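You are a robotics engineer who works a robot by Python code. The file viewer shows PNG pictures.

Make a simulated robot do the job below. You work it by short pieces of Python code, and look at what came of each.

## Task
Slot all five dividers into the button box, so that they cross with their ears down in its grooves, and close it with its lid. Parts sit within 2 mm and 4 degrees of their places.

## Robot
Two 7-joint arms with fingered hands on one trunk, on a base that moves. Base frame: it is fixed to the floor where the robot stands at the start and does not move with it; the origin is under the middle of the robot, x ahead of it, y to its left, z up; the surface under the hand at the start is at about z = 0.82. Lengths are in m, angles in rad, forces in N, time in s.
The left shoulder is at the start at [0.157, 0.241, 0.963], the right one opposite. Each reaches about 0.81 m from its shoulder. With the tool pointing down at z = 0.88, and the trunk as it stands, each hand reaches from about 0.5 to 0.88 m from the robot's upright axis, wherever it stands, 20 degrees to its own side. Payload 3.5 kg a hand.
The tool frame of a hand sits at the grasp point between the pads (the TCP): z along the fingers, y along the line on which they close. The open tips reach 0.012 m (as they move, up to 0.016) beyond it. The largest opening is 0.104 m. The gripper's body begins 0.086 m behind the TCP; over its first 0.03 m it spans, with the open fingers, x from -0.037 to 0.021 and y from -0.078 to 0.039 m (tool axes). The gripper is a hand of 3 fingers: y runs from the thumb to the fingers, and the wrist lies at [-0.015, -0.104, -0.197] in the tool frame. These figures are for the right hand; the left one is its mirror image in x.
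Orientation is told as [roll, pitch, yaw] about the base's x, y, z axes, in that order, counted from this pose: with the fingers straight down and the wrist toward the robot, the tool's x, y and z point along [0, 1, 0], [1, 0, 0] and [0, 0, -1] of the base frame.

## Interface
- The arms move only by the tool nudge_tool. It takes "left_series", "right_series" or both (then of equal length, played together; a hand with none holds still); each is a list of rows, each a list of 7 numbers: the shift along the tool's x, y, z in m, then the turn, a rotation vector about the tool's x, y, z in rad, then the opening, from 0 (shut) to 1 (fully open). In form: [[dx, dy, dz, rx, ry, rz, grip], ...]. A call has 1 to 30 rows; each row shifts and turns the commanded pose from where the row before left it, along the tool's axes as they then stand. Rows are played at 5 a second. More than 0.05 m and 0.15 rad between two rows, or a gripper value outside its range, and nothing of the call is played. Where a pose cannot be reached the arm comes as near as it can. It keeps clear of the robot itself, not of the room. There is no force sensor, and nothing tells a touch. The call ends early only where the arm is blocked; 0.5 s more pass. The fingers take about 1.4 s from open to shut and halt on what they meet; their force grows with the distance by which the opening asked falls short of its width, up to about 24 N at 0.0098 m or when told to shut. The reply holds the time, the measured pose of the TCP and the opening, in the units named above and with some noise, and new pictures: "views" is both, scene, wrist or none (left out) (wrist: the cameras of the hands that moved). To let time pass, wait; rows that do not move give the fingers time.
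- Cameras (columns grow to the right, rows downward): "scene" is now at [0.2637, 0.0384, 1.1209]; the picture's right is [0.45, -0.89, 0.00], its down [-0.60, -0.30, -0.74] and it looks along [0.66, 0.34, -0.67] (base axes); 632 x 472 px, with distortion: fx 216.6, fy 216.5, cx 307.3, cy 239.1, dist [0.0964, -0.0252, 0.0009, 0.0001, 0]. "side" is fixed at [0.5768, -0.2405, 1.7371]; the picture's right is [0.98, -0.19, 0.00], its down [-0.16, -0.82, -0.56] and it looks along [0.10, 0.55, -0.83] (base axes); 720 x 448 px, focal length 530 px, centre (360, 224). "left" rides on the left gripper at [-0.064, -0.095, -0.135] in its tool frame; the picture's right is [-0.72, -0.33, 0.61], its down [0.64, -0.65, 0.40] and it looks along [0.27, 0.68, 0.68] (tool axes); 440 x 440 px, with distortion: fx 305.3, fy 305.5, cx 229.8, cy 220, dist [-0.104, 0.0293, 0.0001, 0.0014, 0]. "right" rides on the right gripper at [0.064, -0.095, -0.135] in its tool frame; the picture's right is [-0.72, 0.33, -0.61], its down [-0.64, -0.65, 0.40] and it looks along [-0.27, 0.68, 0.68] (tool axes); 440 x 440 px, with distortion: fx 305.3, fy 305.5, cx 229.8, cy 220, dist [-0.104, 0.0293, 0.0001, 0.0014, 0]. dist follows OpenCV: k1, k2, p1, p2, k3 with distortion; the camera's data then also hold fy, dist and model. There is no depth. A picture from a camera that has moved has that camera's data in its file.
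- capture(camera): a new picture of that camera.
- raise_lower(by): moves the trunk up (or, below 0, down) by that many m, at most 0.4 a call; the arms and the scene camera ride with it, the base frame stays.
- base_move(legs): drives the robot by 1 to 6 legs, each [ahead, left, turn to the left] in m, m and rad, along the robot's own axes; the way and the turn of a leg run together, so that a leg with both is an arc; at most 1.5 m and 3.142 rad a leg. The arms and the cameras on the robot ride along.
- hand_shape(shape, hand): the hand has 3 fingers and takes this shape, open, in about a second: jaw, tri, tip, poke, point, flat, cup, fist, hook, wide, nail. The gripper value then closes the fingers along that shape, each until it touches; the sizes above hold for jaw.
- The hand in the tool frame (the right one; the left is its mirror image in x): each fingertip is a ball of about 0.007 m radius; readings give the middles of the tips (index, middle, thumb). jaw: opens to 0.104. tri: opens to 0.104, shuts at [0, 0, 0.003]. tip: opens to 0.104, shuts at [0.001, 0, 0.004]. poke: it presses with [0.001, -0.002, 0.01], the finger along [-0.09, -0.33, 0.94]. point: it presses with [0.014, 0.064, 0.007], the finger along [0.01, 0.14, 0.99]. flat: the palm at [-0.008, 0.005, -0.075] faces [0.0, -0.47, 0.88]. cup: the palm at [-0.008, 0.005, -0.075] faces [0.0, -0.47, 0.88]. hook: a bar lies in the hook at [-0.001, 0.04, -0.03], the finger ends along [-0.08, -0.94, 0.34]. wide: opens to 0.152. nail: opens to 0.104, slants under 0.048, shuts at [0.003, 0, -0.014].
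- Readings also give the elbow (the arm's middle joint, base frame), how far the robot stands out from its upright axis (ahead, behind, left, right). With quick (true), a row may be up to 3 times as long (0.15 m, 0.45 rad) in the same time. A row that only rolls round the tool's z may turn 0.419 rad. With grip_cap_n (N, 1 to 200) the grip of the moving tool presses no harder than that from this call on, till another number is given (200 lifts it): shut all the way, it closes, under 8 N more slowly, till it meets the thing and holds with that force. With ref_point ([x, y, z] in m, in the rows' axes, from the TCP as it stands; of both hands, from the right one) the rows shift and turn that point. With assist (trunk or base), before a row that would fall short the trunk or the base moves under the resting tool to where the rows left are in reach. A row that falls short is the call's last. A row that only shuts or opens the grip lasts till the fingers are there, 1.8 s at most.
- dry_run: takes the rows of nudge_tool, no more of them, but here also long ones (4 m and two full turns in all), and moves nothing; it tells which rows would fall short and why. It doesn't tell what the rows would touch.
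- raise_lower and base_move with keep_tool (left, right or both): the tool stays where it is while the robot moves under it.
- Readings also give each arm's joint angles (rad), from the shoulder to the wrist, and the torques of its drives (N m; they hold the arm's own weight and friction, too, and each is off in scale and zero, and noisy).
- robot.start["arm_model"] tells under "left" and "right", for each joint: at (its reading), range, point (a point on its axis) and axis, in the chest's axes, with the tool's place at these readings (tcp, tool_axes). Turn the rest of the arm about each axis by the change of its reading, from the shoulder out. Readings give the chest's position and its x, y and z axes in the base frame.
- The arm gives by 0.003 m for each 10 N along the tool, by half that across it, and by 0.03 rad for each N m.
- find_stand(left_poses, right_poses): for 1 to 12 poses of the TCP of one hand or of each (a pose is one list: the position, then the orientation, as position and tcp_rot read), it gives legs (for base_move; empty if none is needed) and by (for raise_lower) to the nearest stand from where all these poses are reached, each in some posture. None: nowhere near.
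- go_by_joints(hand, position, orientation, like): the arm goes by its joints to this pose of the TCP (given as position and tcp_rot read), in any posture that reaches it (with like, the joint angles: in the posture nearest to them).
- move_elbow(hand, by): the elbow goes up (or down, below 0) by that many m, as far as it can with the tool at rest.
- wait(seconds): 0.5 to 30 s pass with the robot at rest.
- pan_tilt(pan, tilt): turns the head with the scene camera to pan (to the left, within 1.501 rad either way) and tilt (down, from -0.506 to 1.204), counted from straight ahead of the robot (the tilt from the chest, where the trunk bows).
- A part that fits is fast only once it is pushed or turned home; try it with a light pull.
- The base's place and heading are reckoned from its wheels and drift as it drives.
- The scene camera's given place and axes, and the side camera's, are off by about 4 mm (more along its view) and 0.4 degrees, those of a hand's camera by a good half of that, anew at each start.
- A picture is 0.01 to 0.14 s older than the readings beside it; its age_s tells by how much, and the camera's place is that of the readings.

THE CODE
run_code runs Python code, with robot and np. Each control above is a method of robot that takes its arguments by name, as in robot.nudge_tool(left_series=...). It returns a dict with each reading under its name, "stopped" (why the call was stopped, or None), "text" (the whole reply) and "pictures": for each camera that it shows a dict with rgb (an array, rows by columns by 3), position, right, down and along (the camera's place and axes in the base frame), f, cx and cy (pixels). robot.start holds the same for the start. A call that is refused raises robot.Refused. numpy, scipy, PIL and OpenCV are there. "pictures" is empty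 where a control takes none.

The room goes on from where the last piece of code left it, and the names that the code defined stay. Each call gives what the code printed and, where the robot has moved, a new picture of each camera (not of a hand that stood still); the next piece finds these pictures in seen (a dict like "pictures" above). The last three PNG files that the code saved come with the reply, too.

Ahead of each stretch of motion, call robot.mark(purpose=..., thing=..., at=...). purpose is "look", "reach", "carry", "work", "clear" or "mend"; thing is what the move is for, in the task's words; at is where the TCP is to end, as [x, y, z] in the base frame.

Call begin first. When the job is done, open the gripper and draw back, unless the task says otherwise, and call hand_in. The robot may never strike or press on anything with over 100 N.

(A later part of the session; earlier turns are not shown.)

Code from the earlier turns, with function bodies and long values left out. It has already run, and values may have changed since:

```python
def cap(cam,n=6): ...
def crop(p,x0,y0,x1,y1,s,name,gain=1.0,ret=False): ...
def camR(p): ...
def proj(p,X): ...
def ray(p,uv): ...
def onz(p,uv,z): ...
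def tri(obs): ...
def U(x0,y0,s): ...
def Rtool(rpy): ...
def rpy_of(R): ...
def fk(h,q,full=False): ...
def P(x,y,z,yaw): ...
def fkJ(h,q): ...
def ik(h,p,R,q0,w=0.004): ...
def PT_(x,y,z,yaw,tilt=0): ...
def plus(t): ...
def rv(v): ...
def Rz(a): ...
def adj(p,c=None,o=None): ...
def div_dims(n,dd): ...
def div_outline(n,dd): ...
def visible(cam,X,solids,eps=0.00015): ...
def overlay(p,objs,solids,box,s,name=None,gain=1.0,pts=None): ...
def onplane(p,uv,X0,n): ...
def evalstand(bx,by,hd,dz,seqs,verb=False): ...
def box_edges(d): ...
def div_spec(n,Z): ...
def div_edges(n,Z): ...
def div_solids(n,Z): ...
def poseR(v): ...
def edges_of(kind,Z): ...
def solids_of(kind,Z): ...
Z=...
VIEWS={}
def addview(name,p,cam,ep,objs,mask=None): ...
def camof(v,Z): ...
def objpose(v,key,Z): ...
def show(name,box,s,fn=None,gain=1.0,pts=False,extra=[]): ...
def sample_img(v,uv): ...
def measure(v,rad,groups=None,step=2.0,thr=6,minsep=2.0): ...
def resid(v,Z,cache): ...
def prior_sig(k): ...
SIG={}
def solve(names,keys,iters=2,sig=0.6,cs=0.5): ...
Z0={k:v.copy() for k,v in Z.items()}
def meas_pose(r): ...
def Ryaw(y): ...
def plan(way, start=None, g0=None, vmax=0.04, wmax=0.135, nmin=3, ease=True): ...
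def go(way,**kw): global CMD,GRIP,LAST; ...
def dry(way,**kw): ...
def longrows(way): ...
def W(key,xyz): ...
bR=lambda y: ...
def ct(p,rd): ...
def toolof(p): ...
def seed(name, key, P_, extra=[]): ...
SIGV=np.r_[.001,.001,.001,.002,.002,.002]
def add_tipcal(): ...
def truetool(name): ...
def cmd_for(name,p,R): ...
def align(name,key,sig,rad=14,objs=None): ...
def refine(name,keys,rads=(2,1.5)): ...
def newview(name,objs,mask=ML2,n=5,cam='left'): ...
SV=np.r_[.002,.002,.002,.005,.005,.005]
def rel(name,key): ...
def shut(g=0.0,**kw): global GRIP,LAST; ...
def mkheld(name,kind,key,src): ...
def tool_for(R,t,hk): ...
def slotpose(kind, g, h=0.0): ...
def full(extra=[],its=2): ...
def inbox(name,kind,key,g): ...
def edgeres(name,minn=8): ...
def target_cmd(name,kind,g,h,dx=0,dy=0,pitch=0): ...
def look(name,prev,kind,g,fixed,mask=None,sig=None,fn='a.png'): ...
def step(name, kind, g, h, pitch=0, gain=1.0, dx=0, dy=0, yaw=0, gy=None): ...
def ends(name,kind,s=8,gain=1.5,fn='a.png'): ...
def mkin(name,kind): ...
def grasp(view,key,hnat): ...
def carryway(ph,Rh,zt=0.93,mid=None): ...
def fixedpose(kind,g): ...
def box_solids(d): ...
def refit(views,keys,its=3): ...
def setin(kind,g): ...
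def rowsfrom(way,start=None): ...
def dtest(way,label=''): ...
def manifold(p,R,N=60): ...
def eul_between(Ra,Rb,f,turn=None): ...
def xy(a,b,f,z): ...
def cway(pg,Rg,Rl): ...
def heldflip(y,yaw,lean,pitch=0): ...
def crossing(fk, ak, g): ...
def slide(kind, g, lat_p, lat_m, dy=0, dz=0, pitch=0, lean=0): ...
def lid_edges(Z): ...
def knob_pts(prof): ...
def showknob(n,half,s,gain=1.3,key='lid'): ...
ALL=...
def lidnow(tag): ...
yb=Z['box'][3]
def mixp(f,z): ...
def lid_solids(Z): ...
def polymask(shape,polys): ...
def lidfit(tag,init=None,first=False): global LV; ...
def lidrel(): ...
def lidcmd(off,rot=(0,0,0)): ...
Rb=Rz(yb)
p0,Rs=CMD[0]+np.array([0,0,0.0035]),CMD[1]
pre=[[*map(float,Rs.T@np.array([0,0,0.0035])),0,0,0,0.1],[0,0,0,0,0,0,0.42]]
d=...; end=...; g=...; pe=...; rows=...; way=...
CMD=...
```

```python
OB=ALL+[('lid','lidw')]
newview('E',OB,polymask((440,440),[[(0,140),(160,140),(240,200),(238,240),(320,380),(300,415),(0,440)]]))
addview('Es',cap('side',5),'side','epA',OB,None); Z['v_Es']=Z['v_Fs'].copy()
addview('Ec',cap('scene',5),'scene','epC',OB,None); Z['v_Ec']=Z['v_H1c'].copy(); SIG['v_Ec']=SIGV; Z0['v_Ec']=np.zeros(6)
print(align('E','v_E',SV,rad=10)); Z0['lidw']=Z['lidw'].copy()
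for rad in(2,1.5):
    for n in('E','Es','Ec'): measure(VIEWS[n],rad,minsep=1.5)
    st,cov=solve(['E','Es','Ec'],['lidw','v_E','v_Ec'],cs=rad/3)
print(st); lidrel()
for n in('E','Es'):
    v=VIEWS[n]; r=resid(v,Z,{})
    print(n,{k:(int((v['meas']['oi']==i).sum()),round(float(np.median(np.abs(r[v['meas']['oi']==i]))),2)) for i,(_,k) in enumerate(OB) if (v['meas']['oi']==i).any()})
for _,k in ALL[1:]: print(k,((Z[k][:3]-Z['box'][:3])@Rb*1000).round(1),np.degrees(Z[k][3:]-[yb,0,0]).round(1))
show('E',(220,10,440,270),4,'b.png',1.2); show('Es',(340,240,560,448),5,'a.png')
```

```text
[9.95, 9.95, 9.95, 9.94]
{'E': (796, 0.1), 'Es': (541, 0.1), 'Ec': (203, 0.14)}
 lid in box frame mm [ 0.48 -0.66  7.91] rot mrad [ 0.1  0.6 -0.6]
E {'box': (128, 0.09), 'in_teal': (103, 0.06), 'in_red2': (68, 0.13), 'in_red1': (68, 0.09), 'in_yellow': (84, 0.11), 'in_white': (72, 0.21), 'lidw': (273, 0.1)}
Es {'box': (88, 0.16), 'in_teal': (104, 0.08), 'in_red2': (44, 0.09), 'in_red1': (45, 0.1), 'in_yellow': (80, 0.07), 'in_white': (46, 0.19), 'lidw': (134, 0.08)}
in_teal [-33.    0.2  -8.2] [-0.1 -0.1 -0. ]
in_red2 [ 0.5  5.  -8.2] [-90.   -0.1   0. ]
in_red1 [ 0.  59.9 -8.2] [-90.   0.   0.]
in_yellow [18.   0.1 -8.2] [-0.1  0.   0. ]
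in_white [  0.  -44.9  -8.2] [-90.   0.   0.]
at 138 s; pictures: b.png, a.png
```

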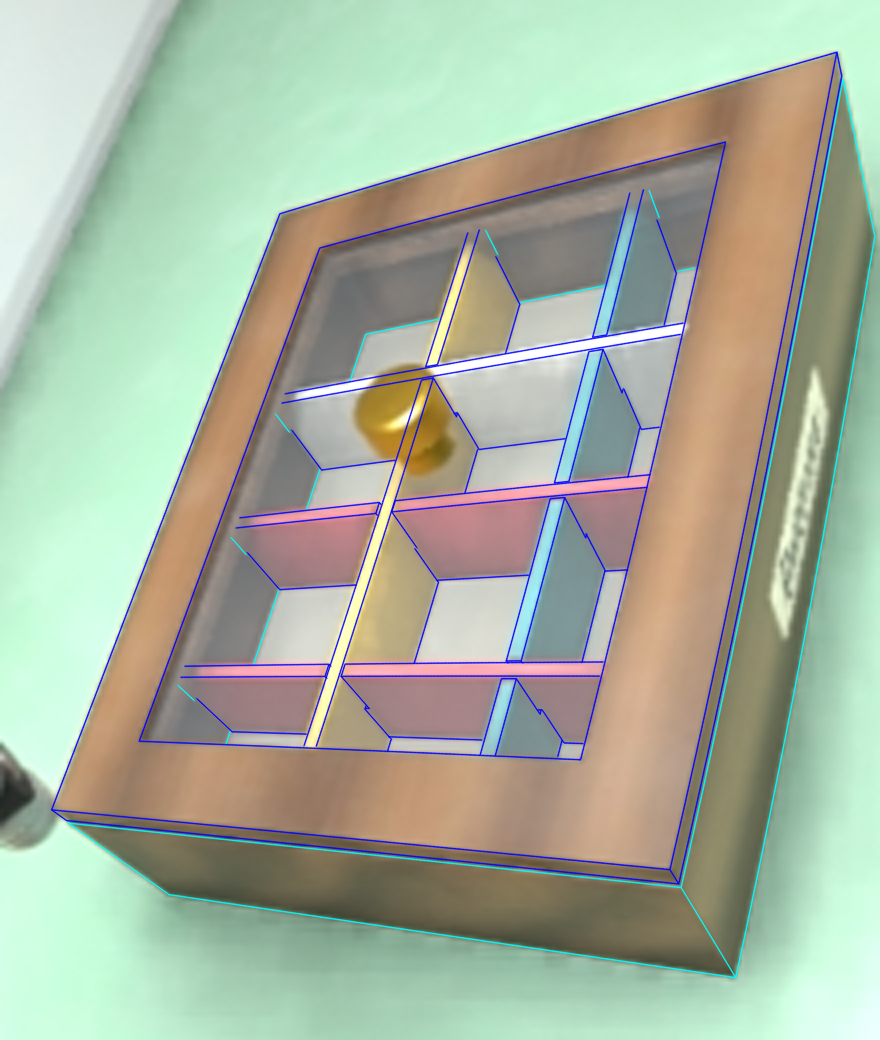

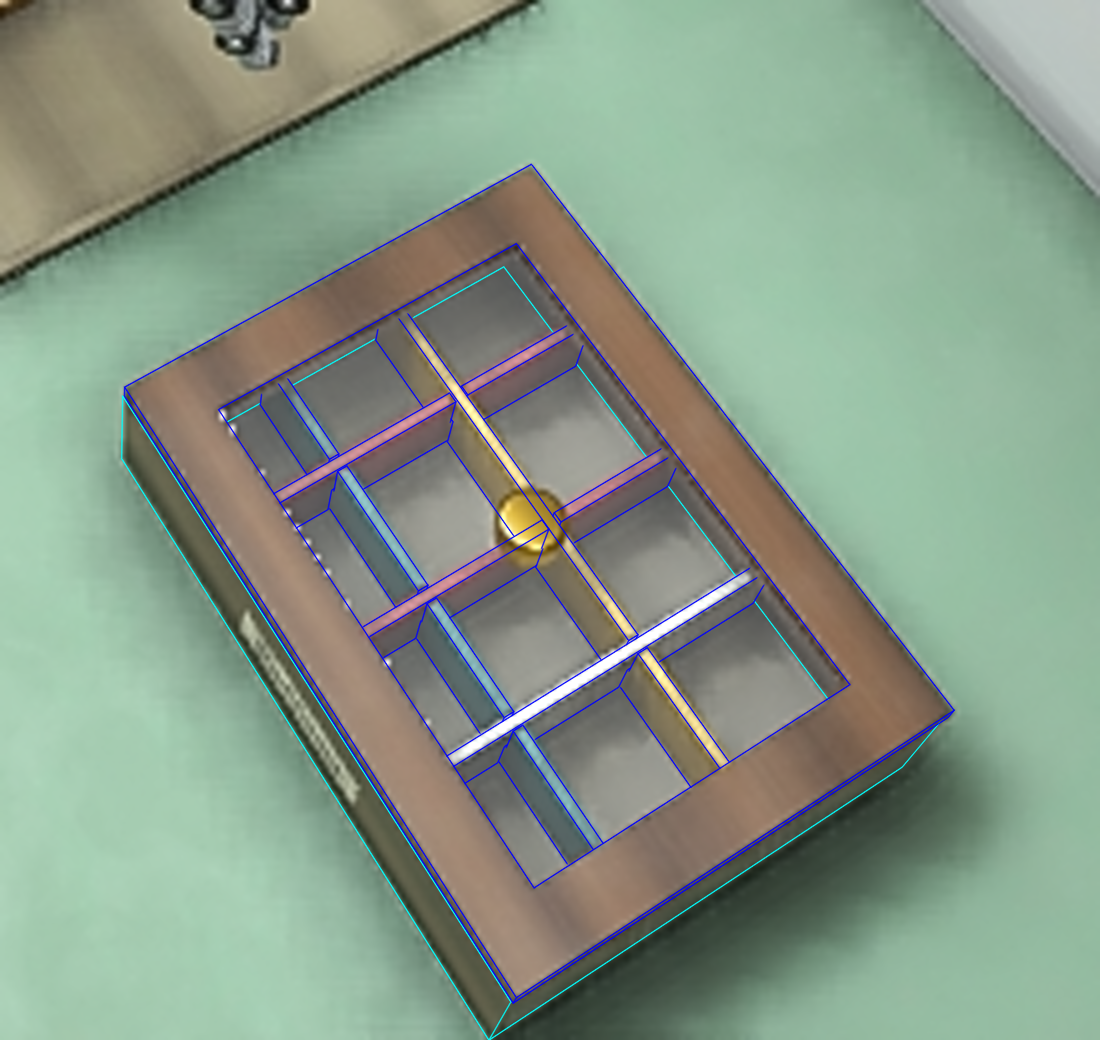

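Request:
hand_in()

```text
Handed in.
```

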